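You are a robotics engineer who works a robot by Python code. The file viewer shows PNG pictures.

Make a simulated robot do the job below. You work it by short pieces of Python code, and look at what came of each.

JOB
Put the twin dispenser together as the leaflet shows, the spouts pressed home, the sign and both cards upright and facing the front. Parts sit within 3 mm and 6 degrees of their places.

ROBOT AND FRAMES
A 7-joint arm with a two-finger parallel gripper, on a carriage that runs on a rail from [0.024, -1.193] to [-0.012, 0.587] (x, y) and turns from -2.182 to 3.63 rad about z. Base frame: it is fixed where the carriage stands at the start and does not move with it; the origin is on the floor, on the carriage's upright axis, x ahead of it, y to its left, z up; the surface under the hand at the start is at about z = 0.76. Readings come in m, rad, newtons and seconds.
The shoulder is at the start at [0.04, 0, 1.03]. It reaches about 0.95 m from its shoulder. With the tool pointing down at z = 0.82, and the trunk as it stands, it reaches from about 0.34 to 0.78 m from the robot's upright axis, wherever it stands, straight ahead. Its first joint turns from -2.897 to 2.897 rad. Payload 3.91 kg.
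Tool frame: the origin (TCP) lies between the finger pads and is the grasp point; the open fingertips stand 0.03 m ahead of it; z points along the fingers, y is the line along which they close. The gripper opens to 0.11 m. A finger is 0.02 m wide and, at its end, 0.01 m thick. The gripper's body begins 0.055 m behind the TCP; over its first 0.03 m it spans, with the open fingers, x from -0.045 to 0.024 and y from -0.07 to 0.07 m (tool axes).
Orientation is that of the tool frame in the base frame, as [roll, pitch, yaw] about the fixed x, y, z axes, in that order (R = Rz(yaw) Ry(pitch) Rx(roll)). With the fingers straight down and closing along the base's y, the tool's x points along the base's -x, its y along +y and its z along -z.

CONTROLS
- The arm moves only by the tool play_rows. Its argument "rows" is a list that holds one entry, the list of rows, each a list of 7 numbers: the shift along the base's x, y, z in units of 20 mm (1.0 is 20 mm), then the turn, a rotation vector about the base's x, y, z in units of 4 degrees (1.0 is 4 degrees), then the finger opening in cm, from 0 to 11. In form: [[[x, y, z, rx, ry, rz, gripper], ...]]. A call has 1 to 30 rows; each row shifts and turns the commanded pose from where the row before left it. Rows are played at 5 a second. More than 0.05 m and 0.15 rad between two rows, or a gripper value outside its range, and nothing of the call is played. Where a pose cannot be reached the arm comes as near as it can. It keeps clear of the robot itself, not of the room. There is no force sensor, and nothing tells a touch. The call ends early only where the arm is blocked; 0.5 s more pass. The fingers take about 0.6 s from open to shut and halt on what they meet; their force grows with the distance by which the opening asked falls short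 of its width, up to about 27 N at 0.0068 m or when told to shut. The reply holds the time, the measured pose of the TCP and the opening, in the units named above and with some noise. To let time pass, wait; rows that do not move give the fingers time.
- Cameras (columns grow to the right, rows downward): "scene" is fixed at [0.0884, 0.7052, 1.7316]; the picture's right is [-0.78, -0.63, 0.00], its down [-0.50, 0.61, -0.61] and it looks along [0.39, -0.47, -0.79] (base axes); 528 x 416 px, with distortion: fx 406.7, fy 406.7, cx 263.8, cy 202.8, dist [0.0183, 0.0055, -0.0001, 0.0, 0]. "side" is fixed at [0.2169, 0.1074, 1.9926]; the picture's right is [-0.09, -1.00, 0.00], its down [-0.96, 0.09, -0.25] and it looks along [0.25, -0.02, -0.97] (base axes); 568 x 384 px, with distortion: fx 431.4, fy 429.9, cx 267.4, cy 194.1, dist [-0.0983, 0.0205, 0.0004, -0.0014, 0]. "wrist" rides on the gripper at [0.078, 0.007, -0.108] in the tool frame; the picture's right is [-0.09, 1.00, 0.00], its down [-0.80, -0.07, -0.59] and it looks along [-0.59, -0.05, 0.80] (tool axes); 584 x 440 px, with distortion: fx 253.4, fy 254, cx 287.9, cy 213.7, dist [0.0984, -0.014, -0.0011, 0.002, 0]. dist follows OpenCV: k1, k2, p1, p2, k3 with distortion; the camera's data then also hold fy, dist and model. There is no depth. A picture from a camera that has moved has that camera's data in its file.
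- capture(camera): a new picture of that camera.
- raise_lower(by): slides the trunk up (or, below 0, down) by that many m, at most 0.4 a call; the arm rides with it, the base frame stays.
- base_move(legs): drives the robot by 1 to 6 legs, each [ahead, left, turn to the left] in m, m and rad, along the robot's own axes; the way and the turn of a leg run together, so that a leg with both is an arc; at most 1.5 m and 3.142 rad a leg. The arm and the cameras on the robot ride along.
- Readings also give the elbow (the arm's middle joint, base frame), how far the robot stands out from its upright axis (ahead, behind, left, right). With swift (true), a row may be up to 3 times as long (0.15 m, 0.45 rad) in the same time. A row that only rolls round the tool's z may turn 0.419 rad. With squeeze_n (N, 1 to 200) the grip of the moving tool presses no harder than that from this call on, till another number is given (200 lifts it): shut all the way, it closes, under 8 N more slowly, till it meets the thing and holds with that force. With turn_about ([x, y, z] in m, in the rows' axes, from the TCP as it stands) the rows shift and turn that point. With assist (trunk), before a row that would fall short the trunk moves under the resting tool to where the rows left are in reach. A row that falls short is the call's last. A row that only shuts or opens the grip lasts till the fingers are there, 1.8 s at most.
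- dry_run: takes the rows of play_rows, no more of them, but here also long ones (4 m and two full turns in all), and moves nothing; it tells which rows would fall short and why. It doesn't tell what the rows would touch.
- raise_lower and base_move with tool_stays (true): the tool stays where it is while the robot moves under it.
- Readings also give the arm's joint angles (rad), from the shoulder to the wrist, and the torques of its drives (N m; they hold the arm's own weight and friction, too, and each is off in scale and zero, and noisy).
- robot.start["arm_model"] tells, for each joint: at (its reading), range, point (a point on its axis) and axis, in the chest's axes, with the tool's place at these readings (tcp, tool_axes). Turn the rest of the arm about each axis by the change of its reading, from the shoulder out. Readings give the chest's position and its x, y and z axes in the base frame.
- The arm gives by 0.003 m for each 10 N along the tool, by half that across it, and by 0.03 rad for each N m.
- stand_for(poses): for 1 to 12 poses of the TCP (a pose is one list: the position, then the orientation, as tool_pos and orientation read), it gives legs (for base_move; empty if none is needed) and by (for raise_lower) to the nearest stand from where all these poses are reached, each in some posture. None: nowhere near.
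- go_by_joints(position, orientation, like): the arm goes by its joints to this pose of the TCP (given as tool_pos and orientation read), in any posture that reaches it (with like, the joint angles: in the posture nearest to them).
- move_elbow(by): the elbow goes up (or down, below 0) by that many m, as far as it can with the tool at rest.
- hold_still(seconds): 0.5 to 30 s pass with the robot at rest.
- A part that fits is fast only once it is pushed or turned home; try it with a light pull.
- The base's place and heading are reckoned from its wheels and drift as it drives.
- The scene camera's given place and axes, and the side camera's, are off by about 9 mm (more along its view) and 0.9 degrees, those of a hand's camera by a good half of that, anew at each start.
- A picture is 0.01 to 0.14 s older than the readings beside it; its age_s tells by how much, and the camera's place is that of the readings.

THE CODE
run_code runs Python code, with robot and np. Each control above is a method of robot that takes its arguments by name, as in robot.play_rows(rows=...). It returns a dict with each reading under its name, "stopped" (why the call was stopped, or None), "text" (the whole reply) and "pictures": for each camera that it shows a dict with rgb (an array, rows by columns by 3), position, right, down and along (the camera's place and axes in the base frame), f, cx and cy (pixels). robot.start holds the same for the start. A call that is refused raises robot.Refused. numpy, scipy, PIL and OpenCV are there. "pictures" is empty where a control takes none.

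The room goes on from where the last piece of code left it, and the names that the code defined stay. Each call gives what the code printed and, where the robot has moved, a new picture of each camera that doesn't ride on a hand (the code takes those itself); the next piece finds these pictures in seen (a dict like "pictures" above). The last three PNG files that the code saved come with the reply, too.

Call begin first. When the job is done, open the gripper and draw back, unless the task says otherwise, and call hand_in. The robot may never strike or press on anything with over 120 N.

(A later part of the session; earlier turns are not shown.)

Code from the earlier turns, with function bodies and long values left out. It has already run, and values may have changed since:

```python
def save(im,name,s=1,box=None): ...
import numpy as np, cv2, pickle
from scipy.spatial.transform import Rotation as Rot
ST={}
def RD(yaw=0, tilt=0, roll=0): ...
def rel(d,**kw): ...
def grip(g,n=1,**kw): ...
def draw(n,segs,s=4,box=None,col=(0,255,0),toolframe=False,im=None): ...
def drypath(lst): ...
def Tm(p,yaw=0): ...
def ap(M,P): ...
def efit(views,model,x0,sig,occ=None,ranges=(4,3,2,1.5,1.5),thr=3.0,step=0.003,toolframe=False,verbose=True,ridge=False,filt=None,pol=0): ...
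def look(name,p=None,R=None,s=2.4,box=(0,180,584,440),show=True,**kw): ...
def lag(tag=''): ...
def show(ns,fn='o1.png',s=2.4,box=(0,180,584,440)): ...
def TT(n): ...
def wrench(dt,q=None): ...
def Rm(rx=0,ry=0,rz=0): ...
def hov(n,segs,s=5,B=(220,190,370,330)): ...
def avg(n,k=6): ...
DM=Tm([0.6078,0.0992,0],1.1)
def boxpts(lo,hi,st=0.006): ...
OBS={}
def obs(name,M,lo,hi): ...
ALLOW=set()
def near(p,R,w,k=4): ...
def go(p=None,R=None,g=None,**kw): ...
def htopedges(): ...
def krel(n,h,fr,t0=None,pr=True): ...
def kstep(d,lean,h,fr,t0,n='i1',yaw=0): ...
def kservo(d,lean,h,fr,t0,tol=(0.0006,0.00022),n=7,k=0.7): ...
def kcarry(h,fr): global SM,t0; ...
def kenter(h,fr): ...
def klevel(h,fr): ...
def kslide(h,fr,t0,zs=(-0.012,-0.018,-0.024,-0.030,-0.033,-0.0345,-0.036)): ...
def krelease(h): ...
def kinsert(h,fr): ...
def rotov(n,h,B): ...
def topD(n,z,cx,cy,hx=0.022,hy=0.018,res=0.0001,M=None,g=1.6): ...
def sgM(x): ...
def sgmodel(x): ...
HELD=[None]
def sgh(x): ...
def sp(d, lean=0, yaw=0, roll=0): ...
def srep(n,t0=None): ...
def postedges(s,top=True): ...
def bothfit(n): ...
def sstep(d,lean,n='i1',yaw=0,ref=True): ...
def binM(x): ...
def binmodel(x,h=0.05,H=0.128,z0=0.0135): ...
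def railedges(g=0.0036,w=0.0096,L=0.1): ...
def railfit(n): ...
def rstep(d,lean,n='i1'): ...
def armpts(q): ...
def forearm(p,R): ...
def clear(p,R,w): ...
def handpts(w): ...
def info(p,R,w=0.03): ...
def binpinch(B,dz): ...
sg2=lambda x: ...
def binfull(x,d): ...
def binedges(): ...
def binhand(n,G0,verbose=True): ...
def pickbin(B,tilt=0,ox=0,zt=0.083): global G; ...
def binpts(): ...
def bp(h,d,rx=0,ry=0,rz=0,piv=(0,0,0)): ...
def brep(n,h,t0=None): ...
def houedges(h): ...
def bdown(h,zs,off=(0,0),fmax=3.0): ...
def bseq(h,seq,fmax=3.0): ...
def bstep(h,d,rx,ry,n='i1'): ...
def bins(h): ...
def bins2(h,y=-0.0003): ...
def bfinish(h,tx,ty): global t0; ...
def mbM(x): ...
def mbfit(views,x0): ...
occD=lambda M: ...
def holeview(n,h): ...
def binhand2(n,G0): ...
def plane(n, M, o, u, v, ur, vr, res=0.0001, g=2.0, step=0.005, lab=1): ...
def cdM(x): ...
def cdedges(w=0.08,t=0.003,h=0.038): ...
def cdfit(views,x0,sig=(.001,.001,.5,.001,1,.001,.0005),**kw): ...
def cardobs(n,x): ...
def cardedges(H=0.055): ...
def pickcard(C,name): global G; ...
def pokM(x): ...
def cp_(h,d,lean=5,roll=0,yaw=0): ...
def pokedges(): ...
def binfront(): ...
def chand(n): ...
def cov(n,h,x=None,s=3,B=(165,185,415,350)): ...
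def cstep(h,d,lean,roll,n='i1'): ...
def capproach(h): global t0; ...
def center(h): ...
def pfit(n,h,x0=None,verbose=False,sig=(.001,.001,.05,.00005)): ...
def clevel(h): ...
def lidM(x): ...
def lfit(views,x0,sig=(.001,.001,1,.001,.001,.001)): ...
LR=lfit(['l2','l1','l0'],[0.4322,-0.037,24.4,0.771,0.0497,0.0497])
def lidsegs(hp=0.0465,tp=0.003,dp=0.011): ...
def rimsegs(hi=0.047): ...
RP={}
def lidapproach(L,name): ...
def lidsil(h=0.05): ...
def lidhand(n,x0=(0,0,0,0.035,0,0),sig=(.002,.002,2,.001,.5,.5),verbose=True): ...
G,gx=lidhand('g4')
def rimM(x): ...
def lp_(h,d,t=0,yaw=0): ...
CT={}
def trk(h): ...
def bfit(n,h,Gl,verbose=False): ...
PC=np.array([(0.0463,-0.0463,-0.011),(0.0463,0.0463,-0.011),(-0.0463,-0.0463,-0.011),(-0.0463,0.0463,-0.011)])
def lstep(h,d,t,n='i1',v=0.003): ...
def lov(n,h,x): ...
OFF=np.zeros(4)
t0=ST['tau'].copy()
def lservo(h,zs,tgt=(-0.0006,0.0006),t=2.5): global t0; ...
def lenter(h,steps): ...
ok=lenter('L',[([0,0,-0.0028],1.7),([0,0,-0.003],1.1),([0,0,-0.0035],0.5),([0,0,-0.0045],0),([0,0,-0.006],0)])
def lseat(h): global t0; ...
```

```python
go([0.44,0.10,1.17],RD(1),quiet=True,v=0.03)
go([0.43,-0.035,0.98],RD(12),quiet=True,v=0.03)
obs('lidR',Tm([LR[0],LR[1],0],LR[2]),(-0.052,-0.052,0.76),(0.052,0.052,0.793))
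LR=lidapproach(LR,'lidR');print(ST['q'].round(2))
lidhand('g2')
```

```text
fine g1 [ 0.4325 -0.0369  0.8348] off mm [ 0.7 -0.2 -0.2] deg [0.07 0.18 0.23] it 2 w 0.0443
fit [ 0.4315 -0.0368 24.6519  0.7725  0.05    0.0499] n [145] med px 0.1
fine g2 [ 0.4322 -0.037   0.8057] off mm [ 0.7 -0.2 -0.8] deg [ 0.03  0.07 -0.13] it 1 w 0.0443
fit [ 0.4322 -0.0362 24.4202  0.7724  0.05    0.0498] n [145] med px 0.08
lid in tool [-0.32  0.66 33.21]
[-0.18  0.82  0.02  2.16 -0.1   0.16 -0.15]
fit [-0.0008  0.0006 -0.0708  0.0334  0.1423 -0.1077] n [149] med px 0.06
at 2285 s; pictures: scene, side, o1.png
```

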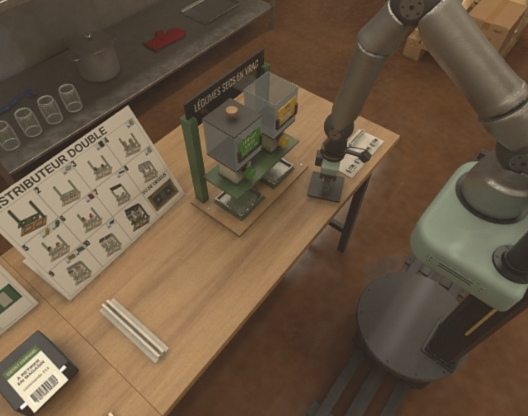

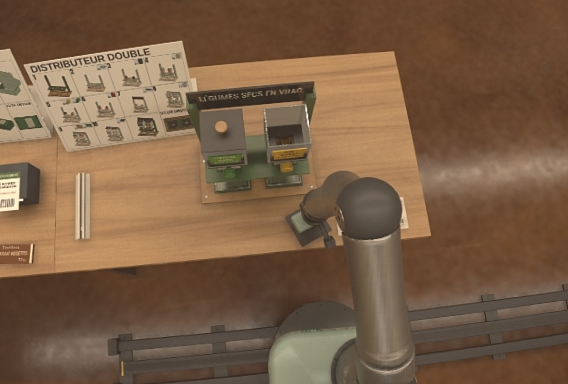

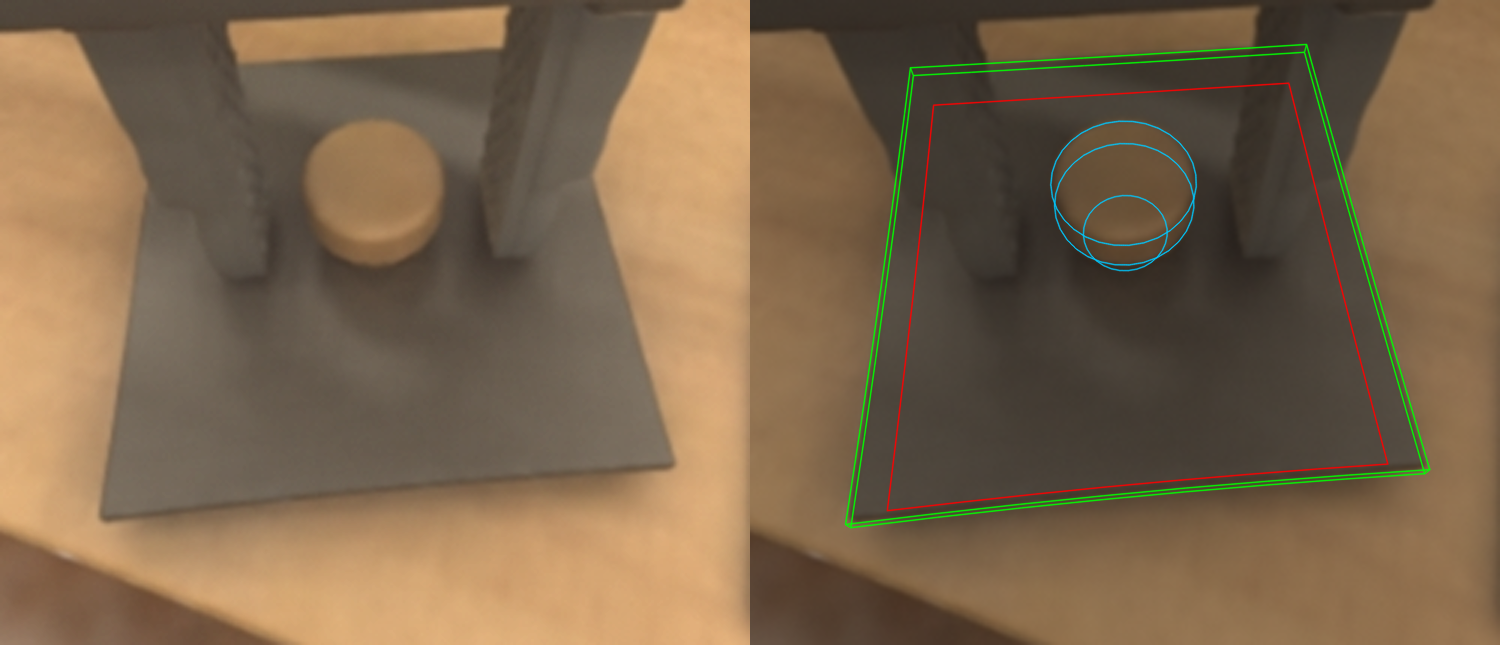

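```python
grip(0.0,1,squeeze_n=22);look('g3',show=False);avg('g3',3);lag()
lidhand('g3')
OBS.pop('lidR');ALLOW.clear()
rel([0,0,0.015],v=0.005,quiet=True);rel([0,0,0.035],v=0.012,quiet=True);look('g4',show=False);avg('g4',5)
G,gx=lidhand('g4')
HELD[0]=ap(G,boxpts([-0.05,-0.05,-0.011],[0.05,0.05,0],0.008))
save(np.vstack([hov(n,[[ap(TT(n)@G,s) for s in lidsil()]],3,(165,185,415,375)) for n in('g4',)]),'o1.png')
```

```text
grip -> 0.0268
 at [ 0.4316 -0.0371  0.8057] off mm [ 0.1 -0.3 -0.8] deg [ 0.03  0.08 -0.13] w 0.0264 tau [ -0.31 -18.63  -0.02  -2.3    0.04   0.07   0.02]
fit [-0.0008  0.     -0.1467  0.0332  0.1044 -0.1475] n [165] med px 0.08
fit [-0.0009  0.0001 -0.1225  0.0333  0.0891 -0.1377] n [162] med px 0.1
at 2290 s; pictures: scene, side, o1.png
```

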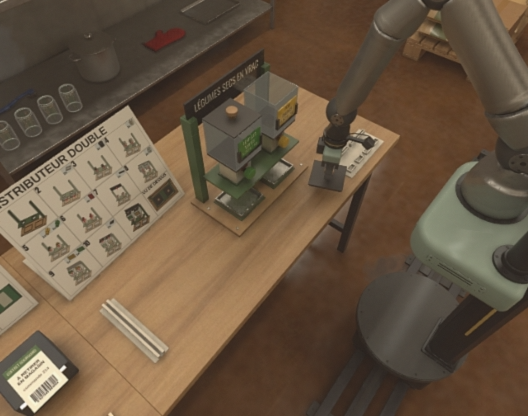

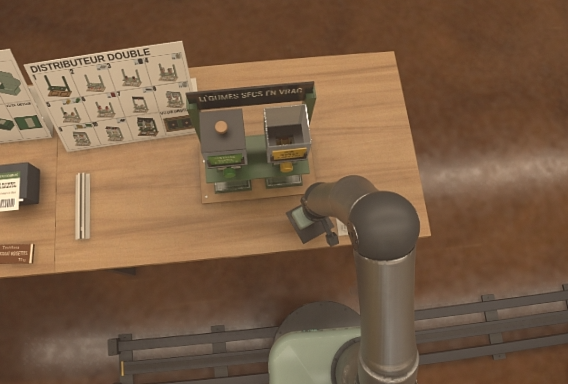

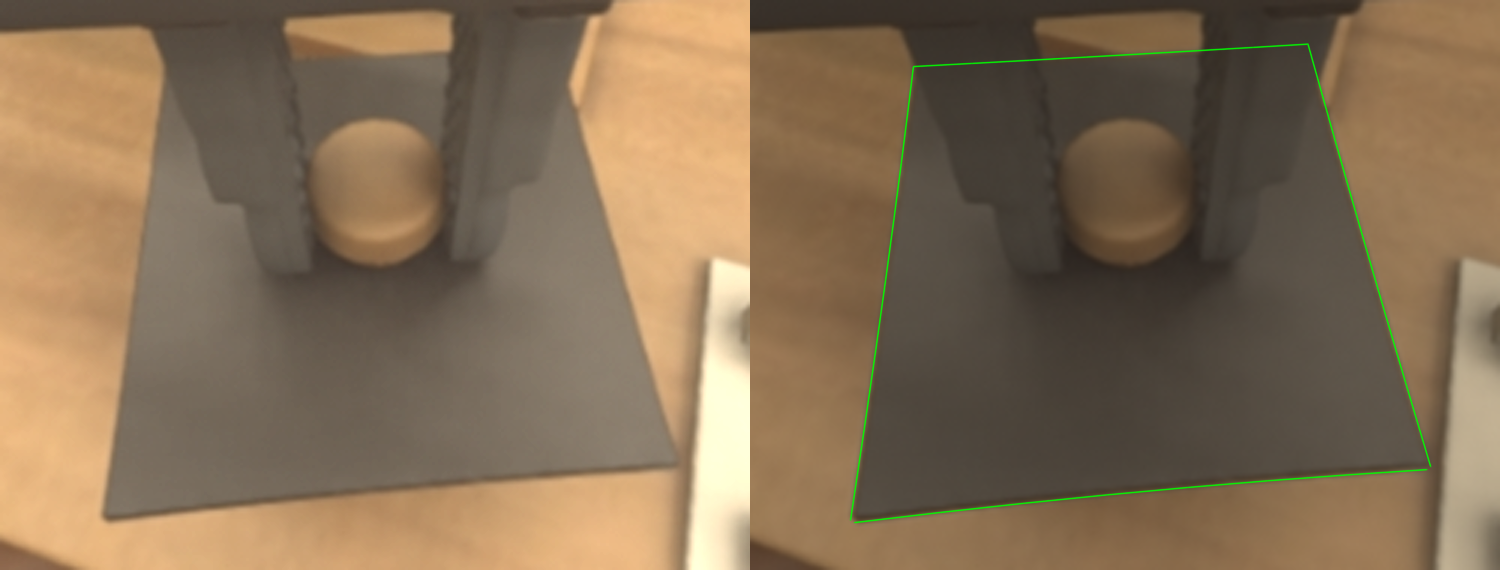

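```python
go([0.43,-0.03,0.95],RD(1),quiet=True,v=0.02,w=0.06)
go([0.44,0.0,1.17],RD(1),quiet=True,v=0.025)
go(*lp_('R',[0,0,0.035],0),quiet=True,v=0.02)
OFF=np.array([-0.0005,-0.0009,0,0.]);t0=ST['tau'].copy()
c,W,x,e=lstep('R',[-0.0006,0.0006,0.014],2.5,v=0.006)
ALLOW.update({'h:binR','f:binR'})
c,W,x,e=lservo('R',[0.012,0.010,0.007,0.005,0.0035,0.002]);print(OFF)
save(lov('i1','R',x),'o1.png')
```

```text
xy [-0.9 -0.5] z [13.2 17.5 16.6 20.9] [ 2.68  2.11 -0.91] bin [ 0.04  0.35 -0.  ] inhand [ 0.6 -0.  -0.6 -0.4  0.2 -0.3] W [-0.3  0.4 -0.3]
xy [-1.6 -0.7] z [13.2 11.9 18.  16.8] [-0.75  3.   -0.78] bin [ 0.2   0.43 -0.03] inhand [ 0.2  1.1 -0.6 -0.6 -3.2  0.6] W [ 0.8  0.5 -0.6]
xy [-1.3 -1. ] z [ 8.  10.8 12.1 15. ] [ 1.76  2.56 -0.  ] bin [0.26 0.29 0.01] inhand [ 0.   0.3 -0.3 -0.2 -0.7  0.2] W [ 0.8  0.8 -0.3]
xy [-0.6 -0.3] z [ 7.6 10.1 11.3 13.9] [ 1.56  2.32 -0.05] bin [ 0.3  -0.07  0.06] inhand [ 0.2  0.4 -0.3 -0.2 -0.9 -0. ] W [1.2 1.  0.1]
xy [-0.2  0.9] z [ 3.4  7.   7.1 10.7] [2.21 2.3  0.22] bin [ 0.24  0.03 -0.04] inhand [ 0.   0.1 -0.1  0.  -0.3 -0.1] W [ 1.1  1.  -0.8]
xy [-0.3  1. ] z [2.7 5.1 7.  9.4] [ 1.48  2.65 -0.03] bin [-0.23 -0.45  0.01] inhand [ 0.1  0.4 -0.3 -0.2 -1.   0.3] W [-0.4  0.6 -0.4]
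xy [-0.3  1. ] z [1.6 3.7 6.2 8.3] [ 1.28  2.88 -0.13] bin [ 0.57 -0.23 -0.04] inhand [ 0.1  0.5 -0.4 -0.4 -1.2  0.5] W [ 1.5  0.6 -0.5]
[0.0001 0.0006 0.0013 0.3911]
at 2303 s; pictures: scene, side, o1.png
```

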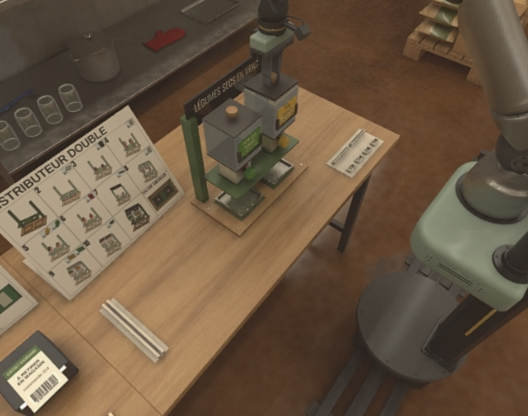

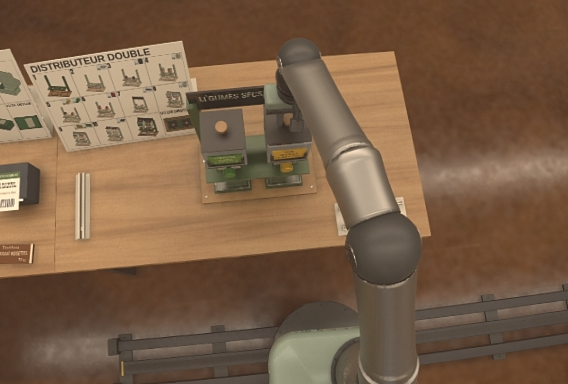

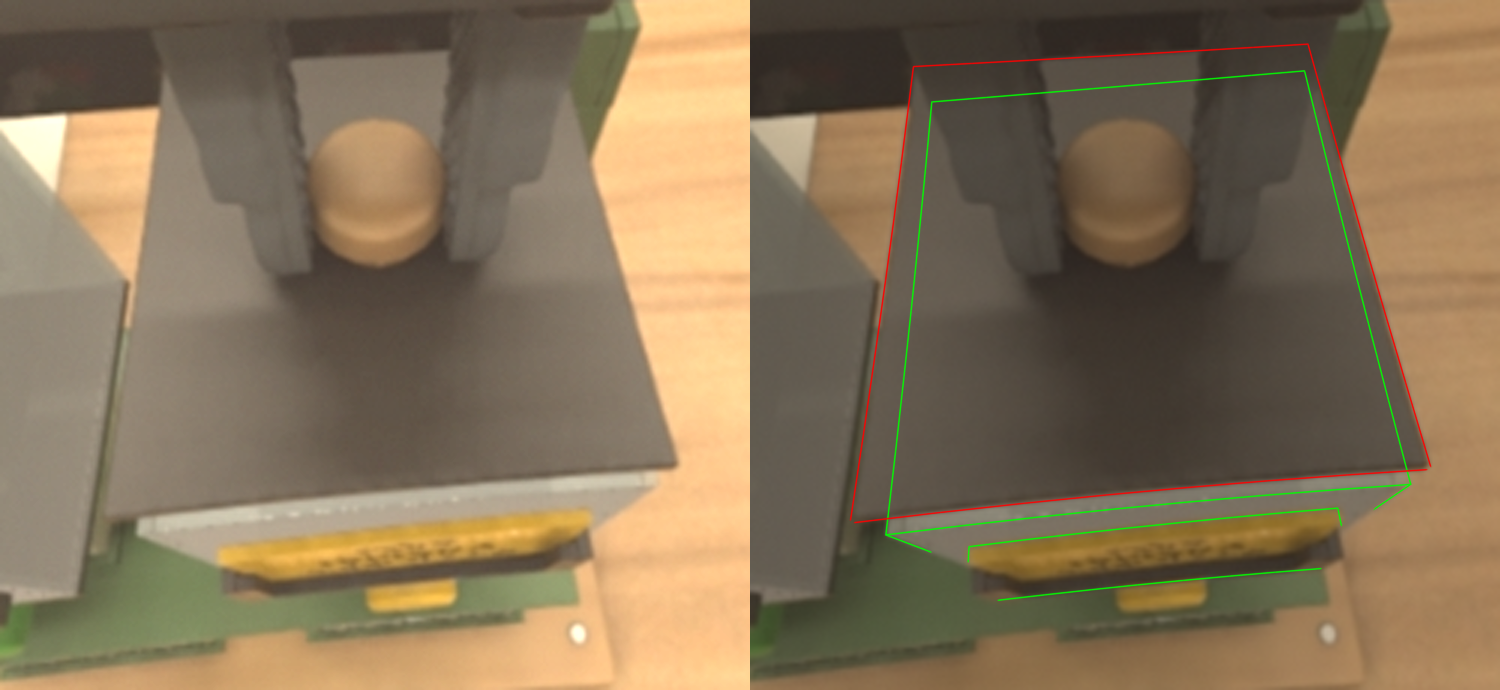

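```python
def lstep(h,d,t,n='i1',v=0.003):
    look(n,*lp_(h,np.array(d)+OFF[:3],t,OFF[3]),show=False,v=v,w=0.03);avg(n,2)
    x=bfit(n,h,G);m=np.linalg.inv(rimM(x))@TT(n)@G;c=ap(m,PC)-PC*[1,1,0];W=wrench(ST['tau']-t0);e=Rot.from_matrix(m[:3,:3]).as_euler('xyz',degrees=True)
    print('xy',(c[:,:2].mean(0)*1000).round(1),'z',(c[:,2]*1000).round(1),e.round(2),'bin',((x-RP[h])[:3]*[1000,1000,1]).round(2),'W',W[:3].round(1));return c,W,x,e
OFF[2]=0.0008
c,W,x,e=lservo('R',[0.002,0.0015]);print(OFF)
```

```text
xy [-0.9  0.2] z [1.8 5.8 5.6 9.6] [2.47 2.35 0.29] bin [ 0.3  -0.06 -0.04] W [-1.3 -0.   0.4]
xy [-0.9  0.2] z [1.2 5.2 5.  9. ] [2.47 2.35 0.26] bin [ 0.26 -0.15 -0.01] W [-0.2  0.4  0.1]
[0.0001 0.0008 0.0008 0.3911]
at 2305 s; pictures: scene, side
```

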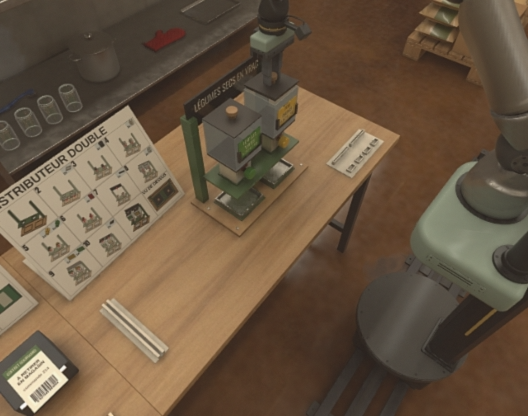

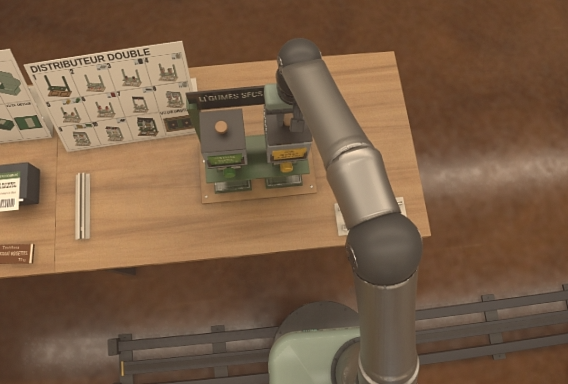

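```python
OFF[3]=0.25;OFF[0]+=0.0002
ok=lenter('R',[([-0.0006,0.0006,0],2.5),([-0.0006,0.0006,-0.002],2.5),([-0.0002,0.0002,-0.0025],2.5),([0,0,-0.0025],2.3)]);print(ok)
```

```text
xy [0.2 0.5] z [-0.2  3.8  3.6  7.6] [2.47 2.34 0.25] bin [ 0.86 -0.28 -0.02] W [0.3 0.2 0.1]
xy [-0.6 -0.3] z [-2.6  1.5  1.2  5.2] [2.5  2.33 0.29] bin [ 0.18  0.08 -0.03] W [-1.2 -0.5  0. ]
xy [0.1 0.4] z [-2.9  1.2  0.9  4.9] [2.53 2.33 0.23] bin [-0.07 -0.2   0.07] W [-0.6  0.4 -0.3]
xy [0.1 0.4] z [-2.9  1.2  0.9  4.9] [2.53 2.33 0.23] bin [-0.09 -0.22  0.07] W [-0.1 -0.2 -0.4]
True
at 2309 s; pictures: scene, side, o1.png
```

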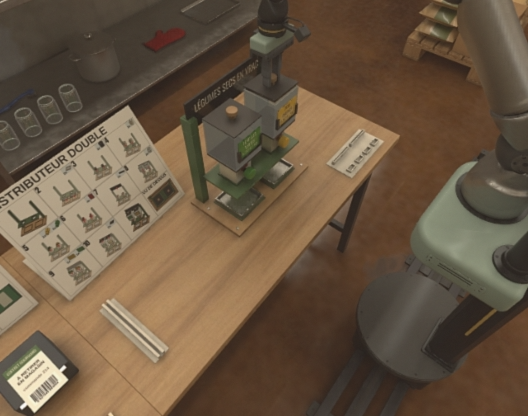

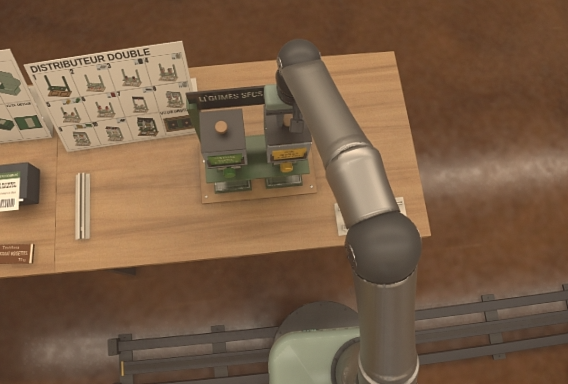

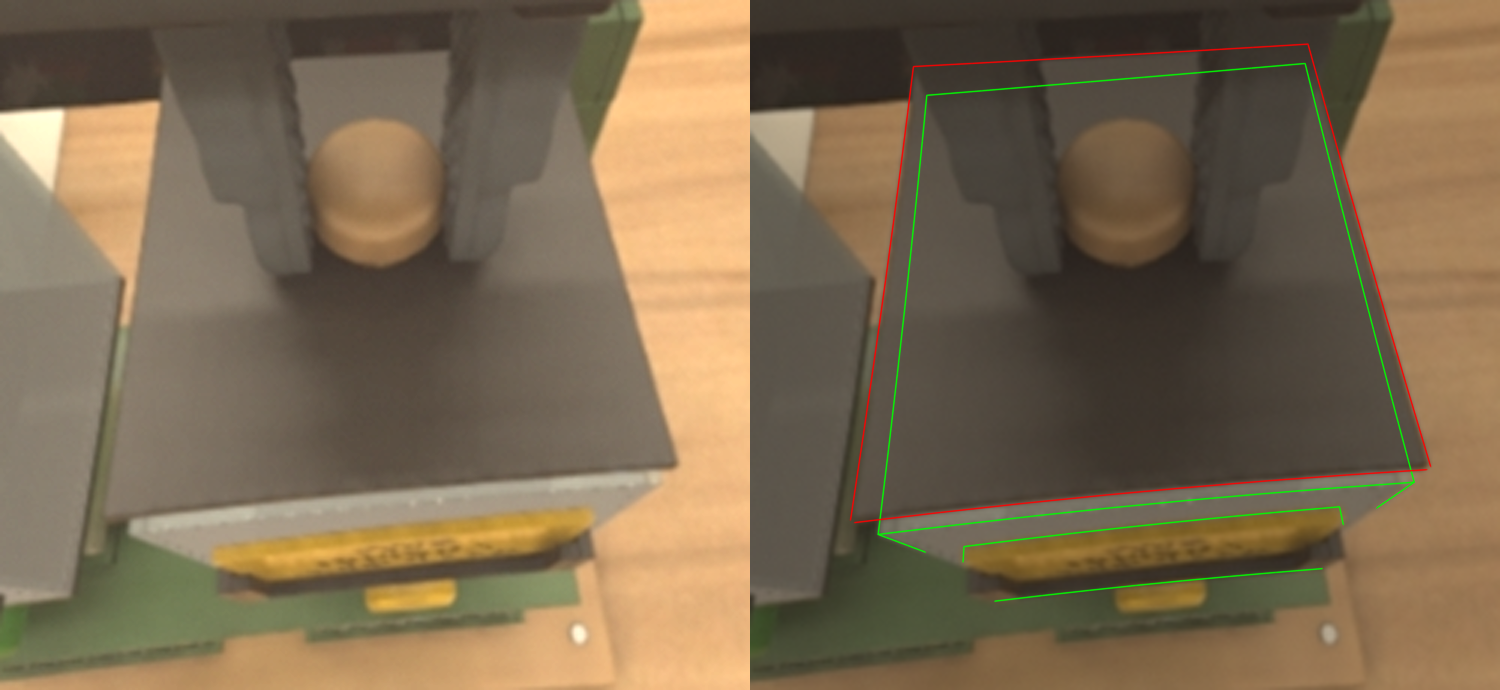

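```python
OFF[1]-=0.0006;OFF[3]=0.15
ok=lenter('R',[([0,0,-0.0028],1.7),([0,0,-0.003],1.1),([0,0,-0.0035],0.5),([0,0,-0.0045],0),([0,0,-0.006],0)]);print(ok)
```

```text
xy [ 0.3 -0.5] z [-3.1 -0.4 -0.3  2.5] [ 1.69  1.78 -0.04] bin [0.6  0.05 0.22] W [-0.6  0.4  0.4]
xy [ 0.1 -0.4] z [-3.8 -2.3 -1.8 -0.4] [0.91 1.19 0.04] bin [0.35 0.01 0.15] W [-1.7 -0.5 -0. ]
xy [ 0.2 -0.1] z [-5.  -4.1 -4.2 -3.4] [0.54 0.47 0.11] bin [1.26 0.36 0.05] W [-1.7 -0.3 -0. ]
xy [ 0.3 -0.2] z [-5.5 -5.4 -5.1 -5. ] [0.05 0.22 0.11] bin [1.41 1.06 0.08] W [-2.5 -0.6  0.4]
xy [2.1 3.4] z [-6.7 -6.6 -6.3 -6.2] [0.06 0.21 0.57] bin [-1.04 -3.78 -0.34] W [-0.4  0.3  0.2]
True
at 2315 s; pictures: scene, side, o1.png
```

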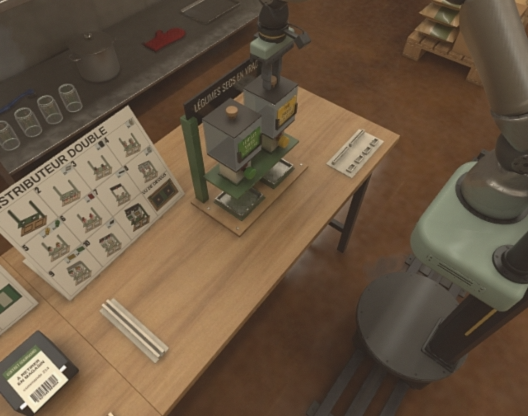

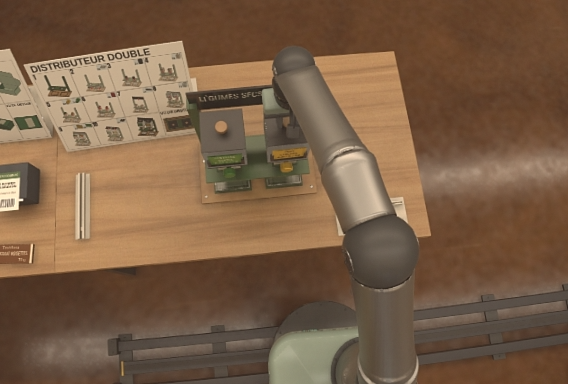

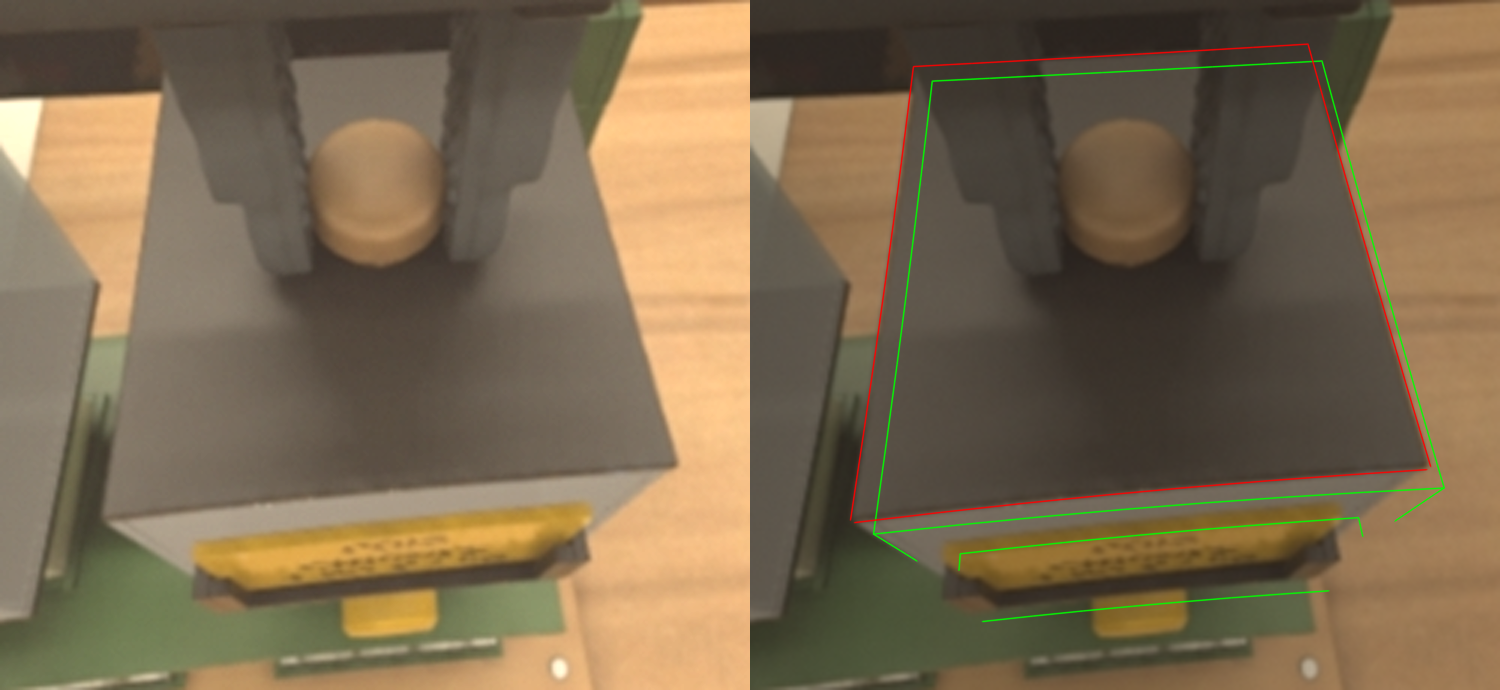

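```python
x=efit(['i1'],lambda x:[ap(mbM(x),s) for s in CT['R']+[pokedges()[-1]]],RP['R']+[0.0012,0.0005,0,0],(.001,.001,.3,.00005),ranges=(2,1.5,1),thr=3,step=0.0012);print((x-RP['R'])*[1e3,1e3,1,1e3])
def bfit(n,h,Gl,verbose=False):
    m=np.linalg.inv(DM)@TT(n)@G if HELD[0] is not None else None
    x0=RP[h].copy()
    if m is not None: x0[:2]=m[:2,3]
    return efit([n],lambda x:[ap(mbM(x),s) for s in CT[h]+[pokedges()[-1]]],x0,(.001,.001,.3,.00005),ranges=(2,1.5,1),thr=3,step=0.0012,verbose=verbose)
OFF[:2]+=[-0.0007,-0.0003]
lseat('R')
```

```text
fit [ 0.0019 -0.0758  0.301   0.9511] n [143] med px 0.13
[ 1.5825 -0.1715  0.016  -0.0053]
xy [-0.8 -0.3] z [-6.9 -6.6 -7.1 -6.7] [ 0.22 -0.11  0.16] bin [ 0.38 -0.96  0.  ] W [-0.2  0.8  2. ]
grip -> 0.0445
fit [-0.0016  0.0024 -0.1924  0.0328 -0.0412 -0.1845] n [147] med px 0.1
fit [ 0.0018 -0.0755  0.1514  0.9511] n [143] med px 0.13
lid on rim [-0.3  0.4  3.5] [ 0.07 -0.14  0.26]
at 2320 s; pictures: scene, side, o1.png
```

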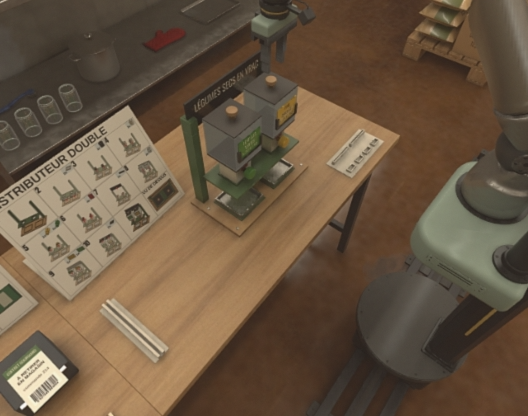

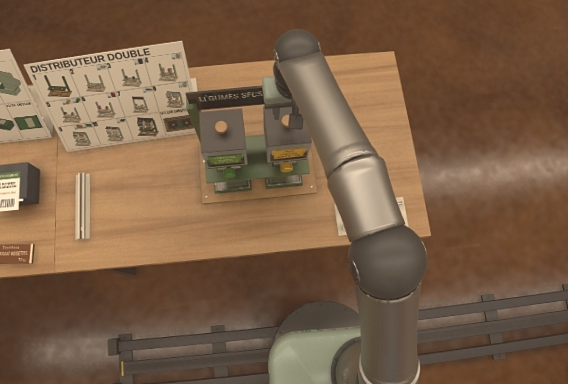

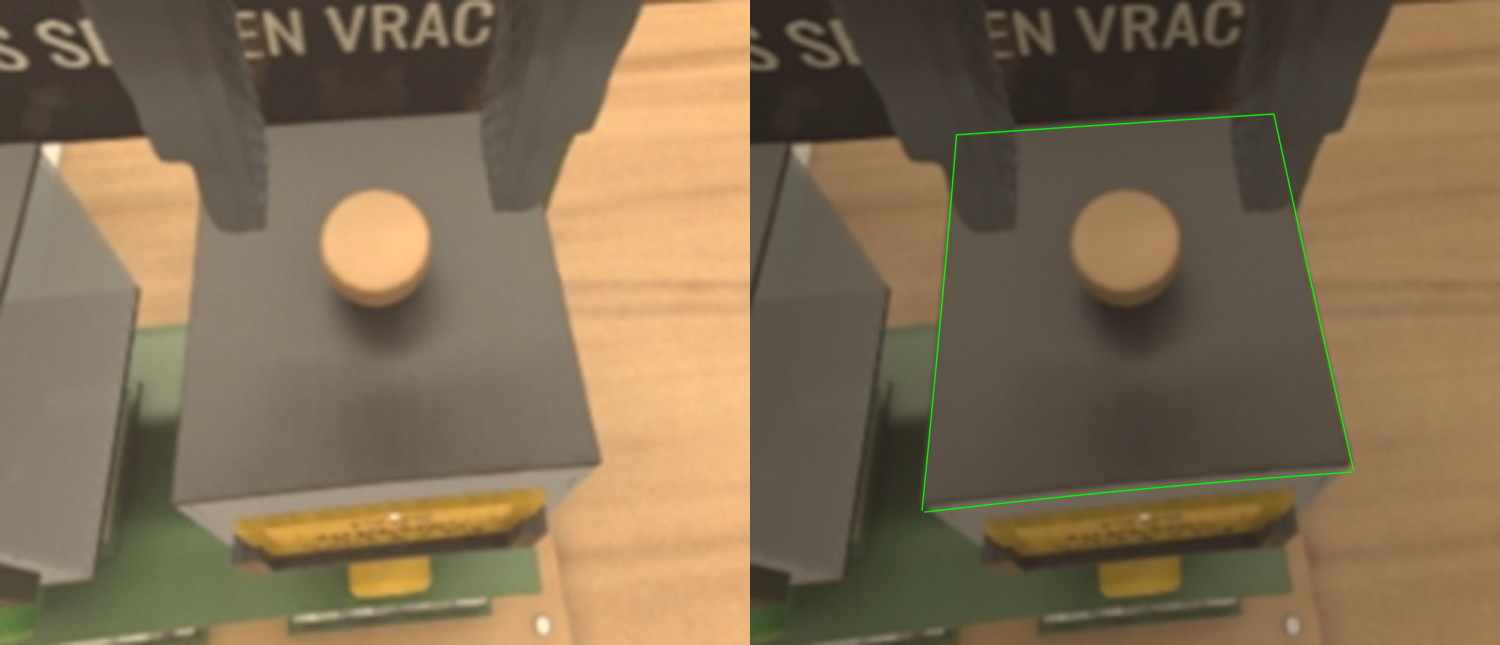

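```python
go([0.58,0.10,1.22],RD(1),g=0.11,quiet=True,v=0.025)
look('v0',show=False);avg('v0',4)
go([0.47,0.10,1.20],RD(1,15),quiet=True,v=0.025,w=0.08)
look('v1',show=False);avg('v1',4)
print(ST['q'].round(2),ST['cR'].round(2))
show(['v0','v1'])
```

```text
[-0.54  0.12 -0.01  1.85 -0.15  0.95  0.58] [[-0.97 -0.02  0.26]
 [-0.02  1.    0.  ]
 [-0.26  0.   -0.97]]
at 2323 s; pictures: scene, side, o1.png
```

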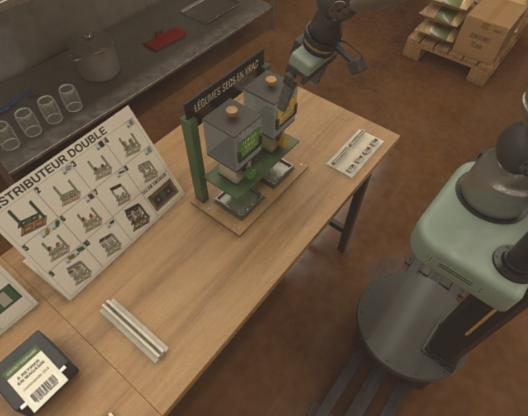

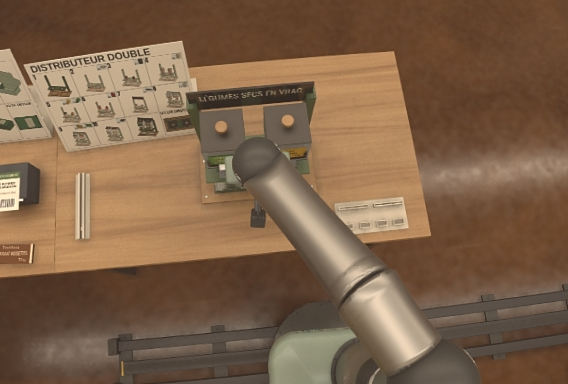

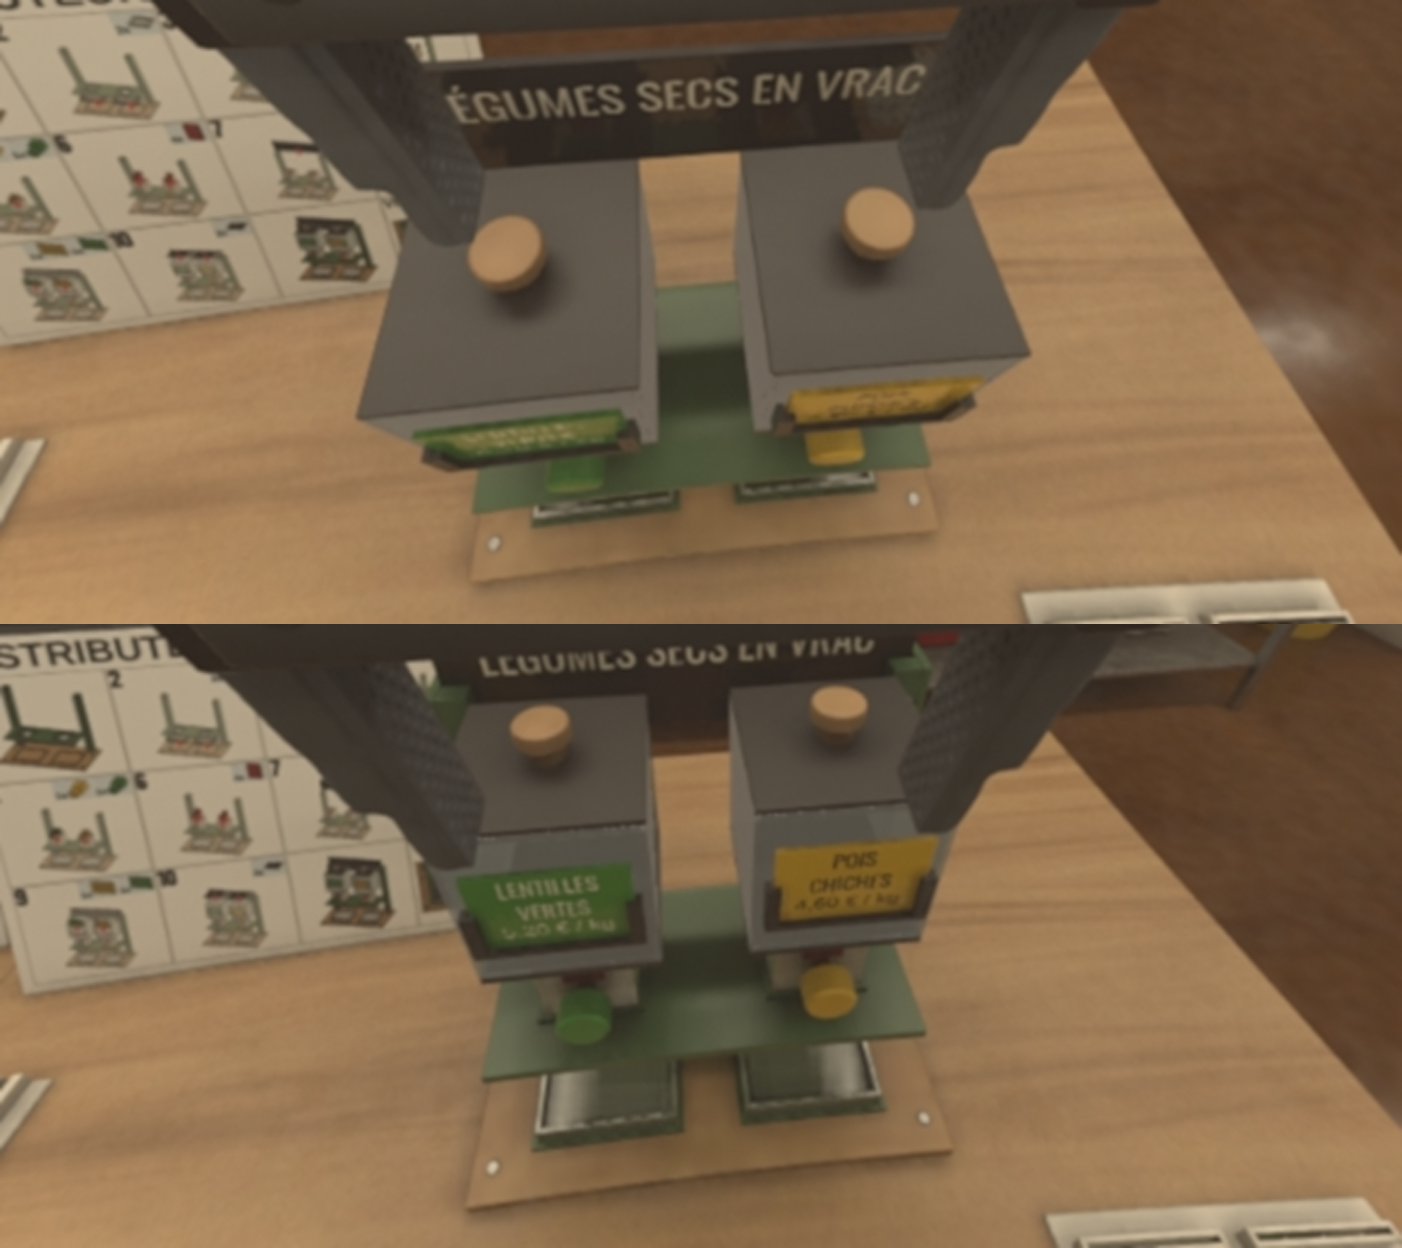

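```python
for h,sy in(('L',0.075),('R',-0.075)):
    M=lambda x:DM@Tm([x[0],x[1],x[3]],x[2])@Rm(x[4],x[5],0)
    x=efit(['v0','v1'],lambda x:[ap(M(x),s) for s in lidsil()],[0.001,sy,0,1.0825,0,0],(.002,.002,1,.002,1,1),occ=lambda x:[(M(x)@Tm([0,0,0.011]),(0.016,0.016,0.012))],ranges=(2,1.5,1),thr=5,step=0.002)
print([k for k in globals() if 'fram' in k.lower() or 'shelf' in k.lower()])
print(OBS['shelf'][1:],OBS['base'][1:])
drypath([([0.43,0.10,1.08],RD(1,25)),([0.44,0.10,0.96],RD(1,35))])
```

```text
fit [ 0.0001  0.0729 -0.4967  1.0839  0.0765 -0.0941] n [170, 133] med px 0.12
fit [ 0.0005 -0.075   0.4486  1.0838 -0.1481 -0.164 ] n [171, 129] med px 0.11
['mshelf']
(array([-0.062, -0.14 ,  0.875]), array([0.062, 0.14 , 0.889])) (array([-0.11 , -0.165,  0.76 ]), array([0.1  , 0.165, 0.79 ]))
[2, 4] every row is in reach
at 2323 s; pictures: scene, side
```

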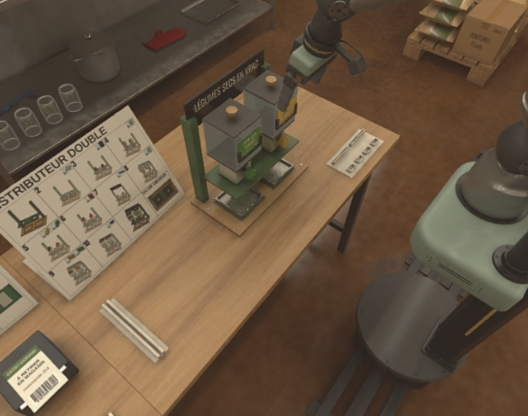

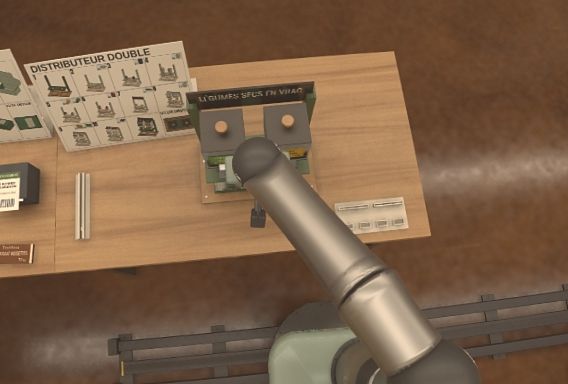

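```python
go([0.43,0.10,1.08],RD(1,25),quiet=True,v=0.025,w=0.08)
look('v2',show=False);avg('v2',4)
go([0.44,0.10,0.96],RD(1,35),quiet=True,v=0.025,w=0.08)
look('v3',show=False);avg('v3',4)
print(ST['q'].round(2))
save(np.vstack([np.clip(draw(n,[],4,(150,190,430,390))*1.5,0,255).astype(np.uint8) for n in('v2','v3')]),'o1.png')
```

```text
[-0.92  0.47 -0.29  2.36 -2.2   0.28  2.83]
at 2327 s; pictures: scene, side, o1.png
```

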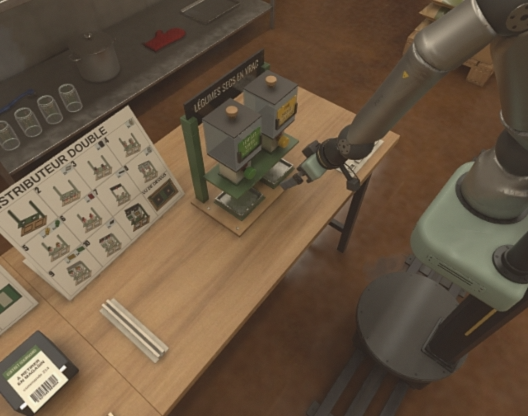

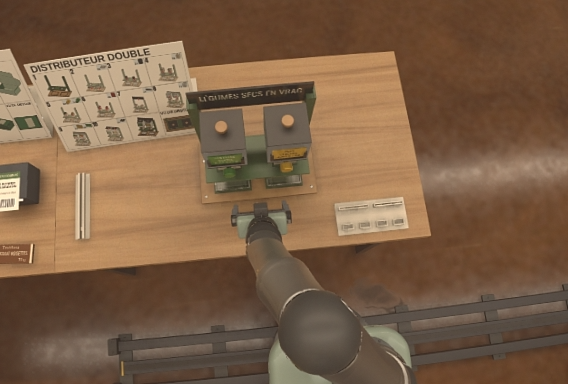

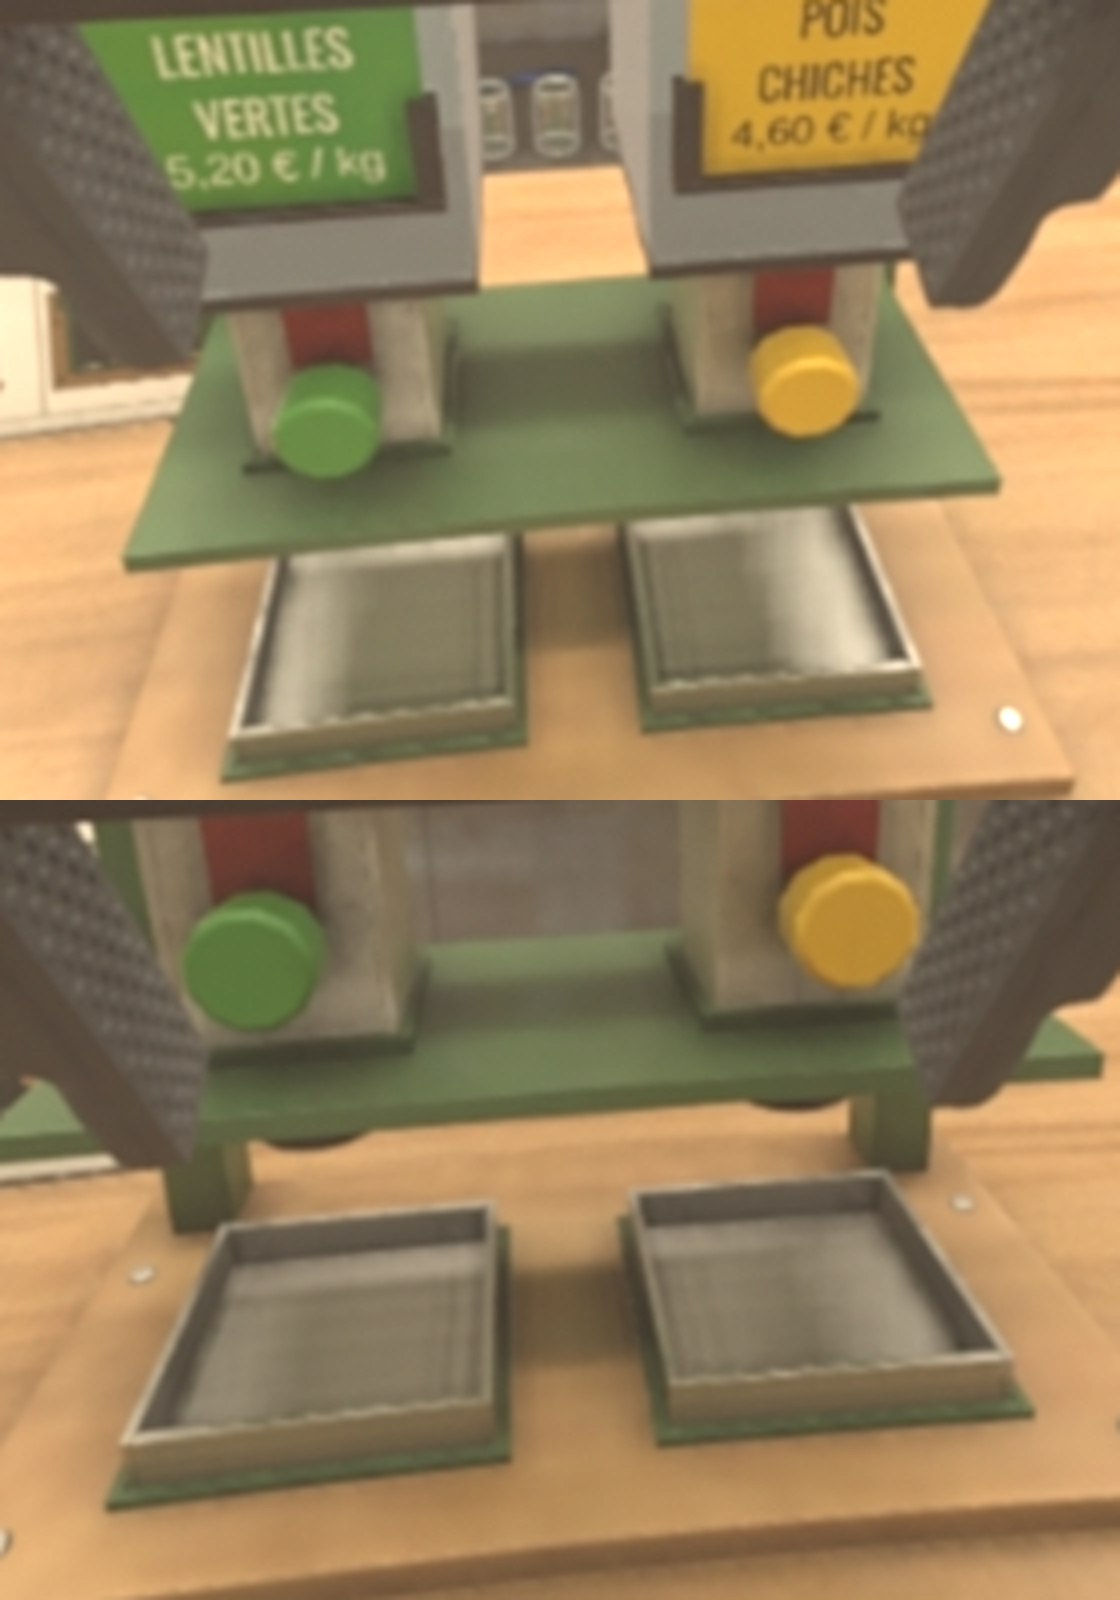

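```python
go([0.43,0.10,1.08],RD(1,25),quiet=True,v=0.025,w=0.08)
go([0.45,0.15,1.15],RD(1,10),quiet=True,v=0.025,w=0.08)
print(ST['q'].round(2))
drypath([([0.47,0.33,1.10],RD(1,10)),([0.62,0.38,0.95],RD(5,15))])
near([0.62,0.38,0.95],RD(5,15),0.11,6)
print(OBS['leaflet'])
```

```text
[-0.6   0.23  0.02  1.85 -0.13  0.92  0.66]
[3, 6] every row is in reach
{'f:postL': 64.6, 'b:postL': 65.0, 'b:signUp': 79.5, 'ba:lidOnL': 80.5, 'b:binL': 80.6, 'f:shelf': 81.1}
(array([[ 0.8696, -0.0349,  0.4926,  0.742 ],
       [ 0.0304,  0.9994,  0.0172,  0.259 ],
       [-0.4929,  0.    ,  0.8701,  0.76  ],
       [ 0.    ,  0.    ,  0.    ,  1.    ]]), array([-0.003,  0.   ,  0.   ]), array([0.02, 0.45, 0.31]))
at 2330 s; pictures: scene, side
```

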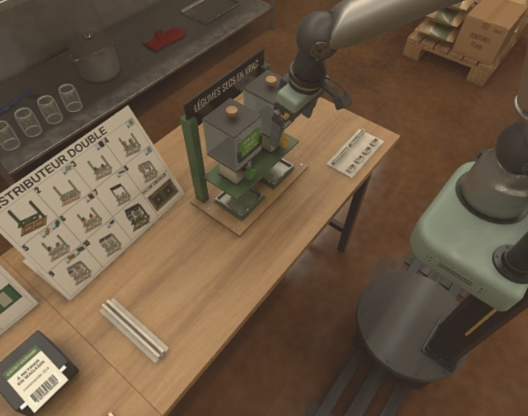

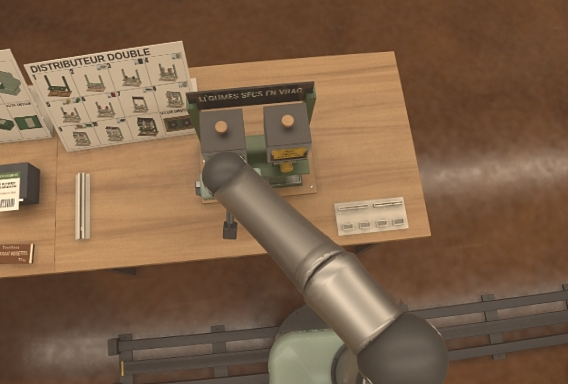

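```python
near([0.54,0.42,0.96],RD(1,22),0.11,5)
go([0.45,0.36,1.12],RD(1,15),quiet=True,v=0.025,w=0.08)
go([0.54,0.42,0.96],RD(1,22),quiet=True,v=0.02,w=0.08)
look('v4',show=False);avg('v4',8)
save(np.clip(draw('v4',[],5,(160,175,460,330))*1.3,0,255).astype(np.uint8),'o1.png')
go([0.45,0.36,1.12],RD(1,15),quiet=True,v=0.025,w=0.08)
```

```text
{'f:shelf': 123.5, 'b:binL': 125.4, 'f:binL': 126.0, 'b:pokL': 129.0, 'f:pokL': 130.2}
at 2338 s; pictures: scene, side, o1.png
```

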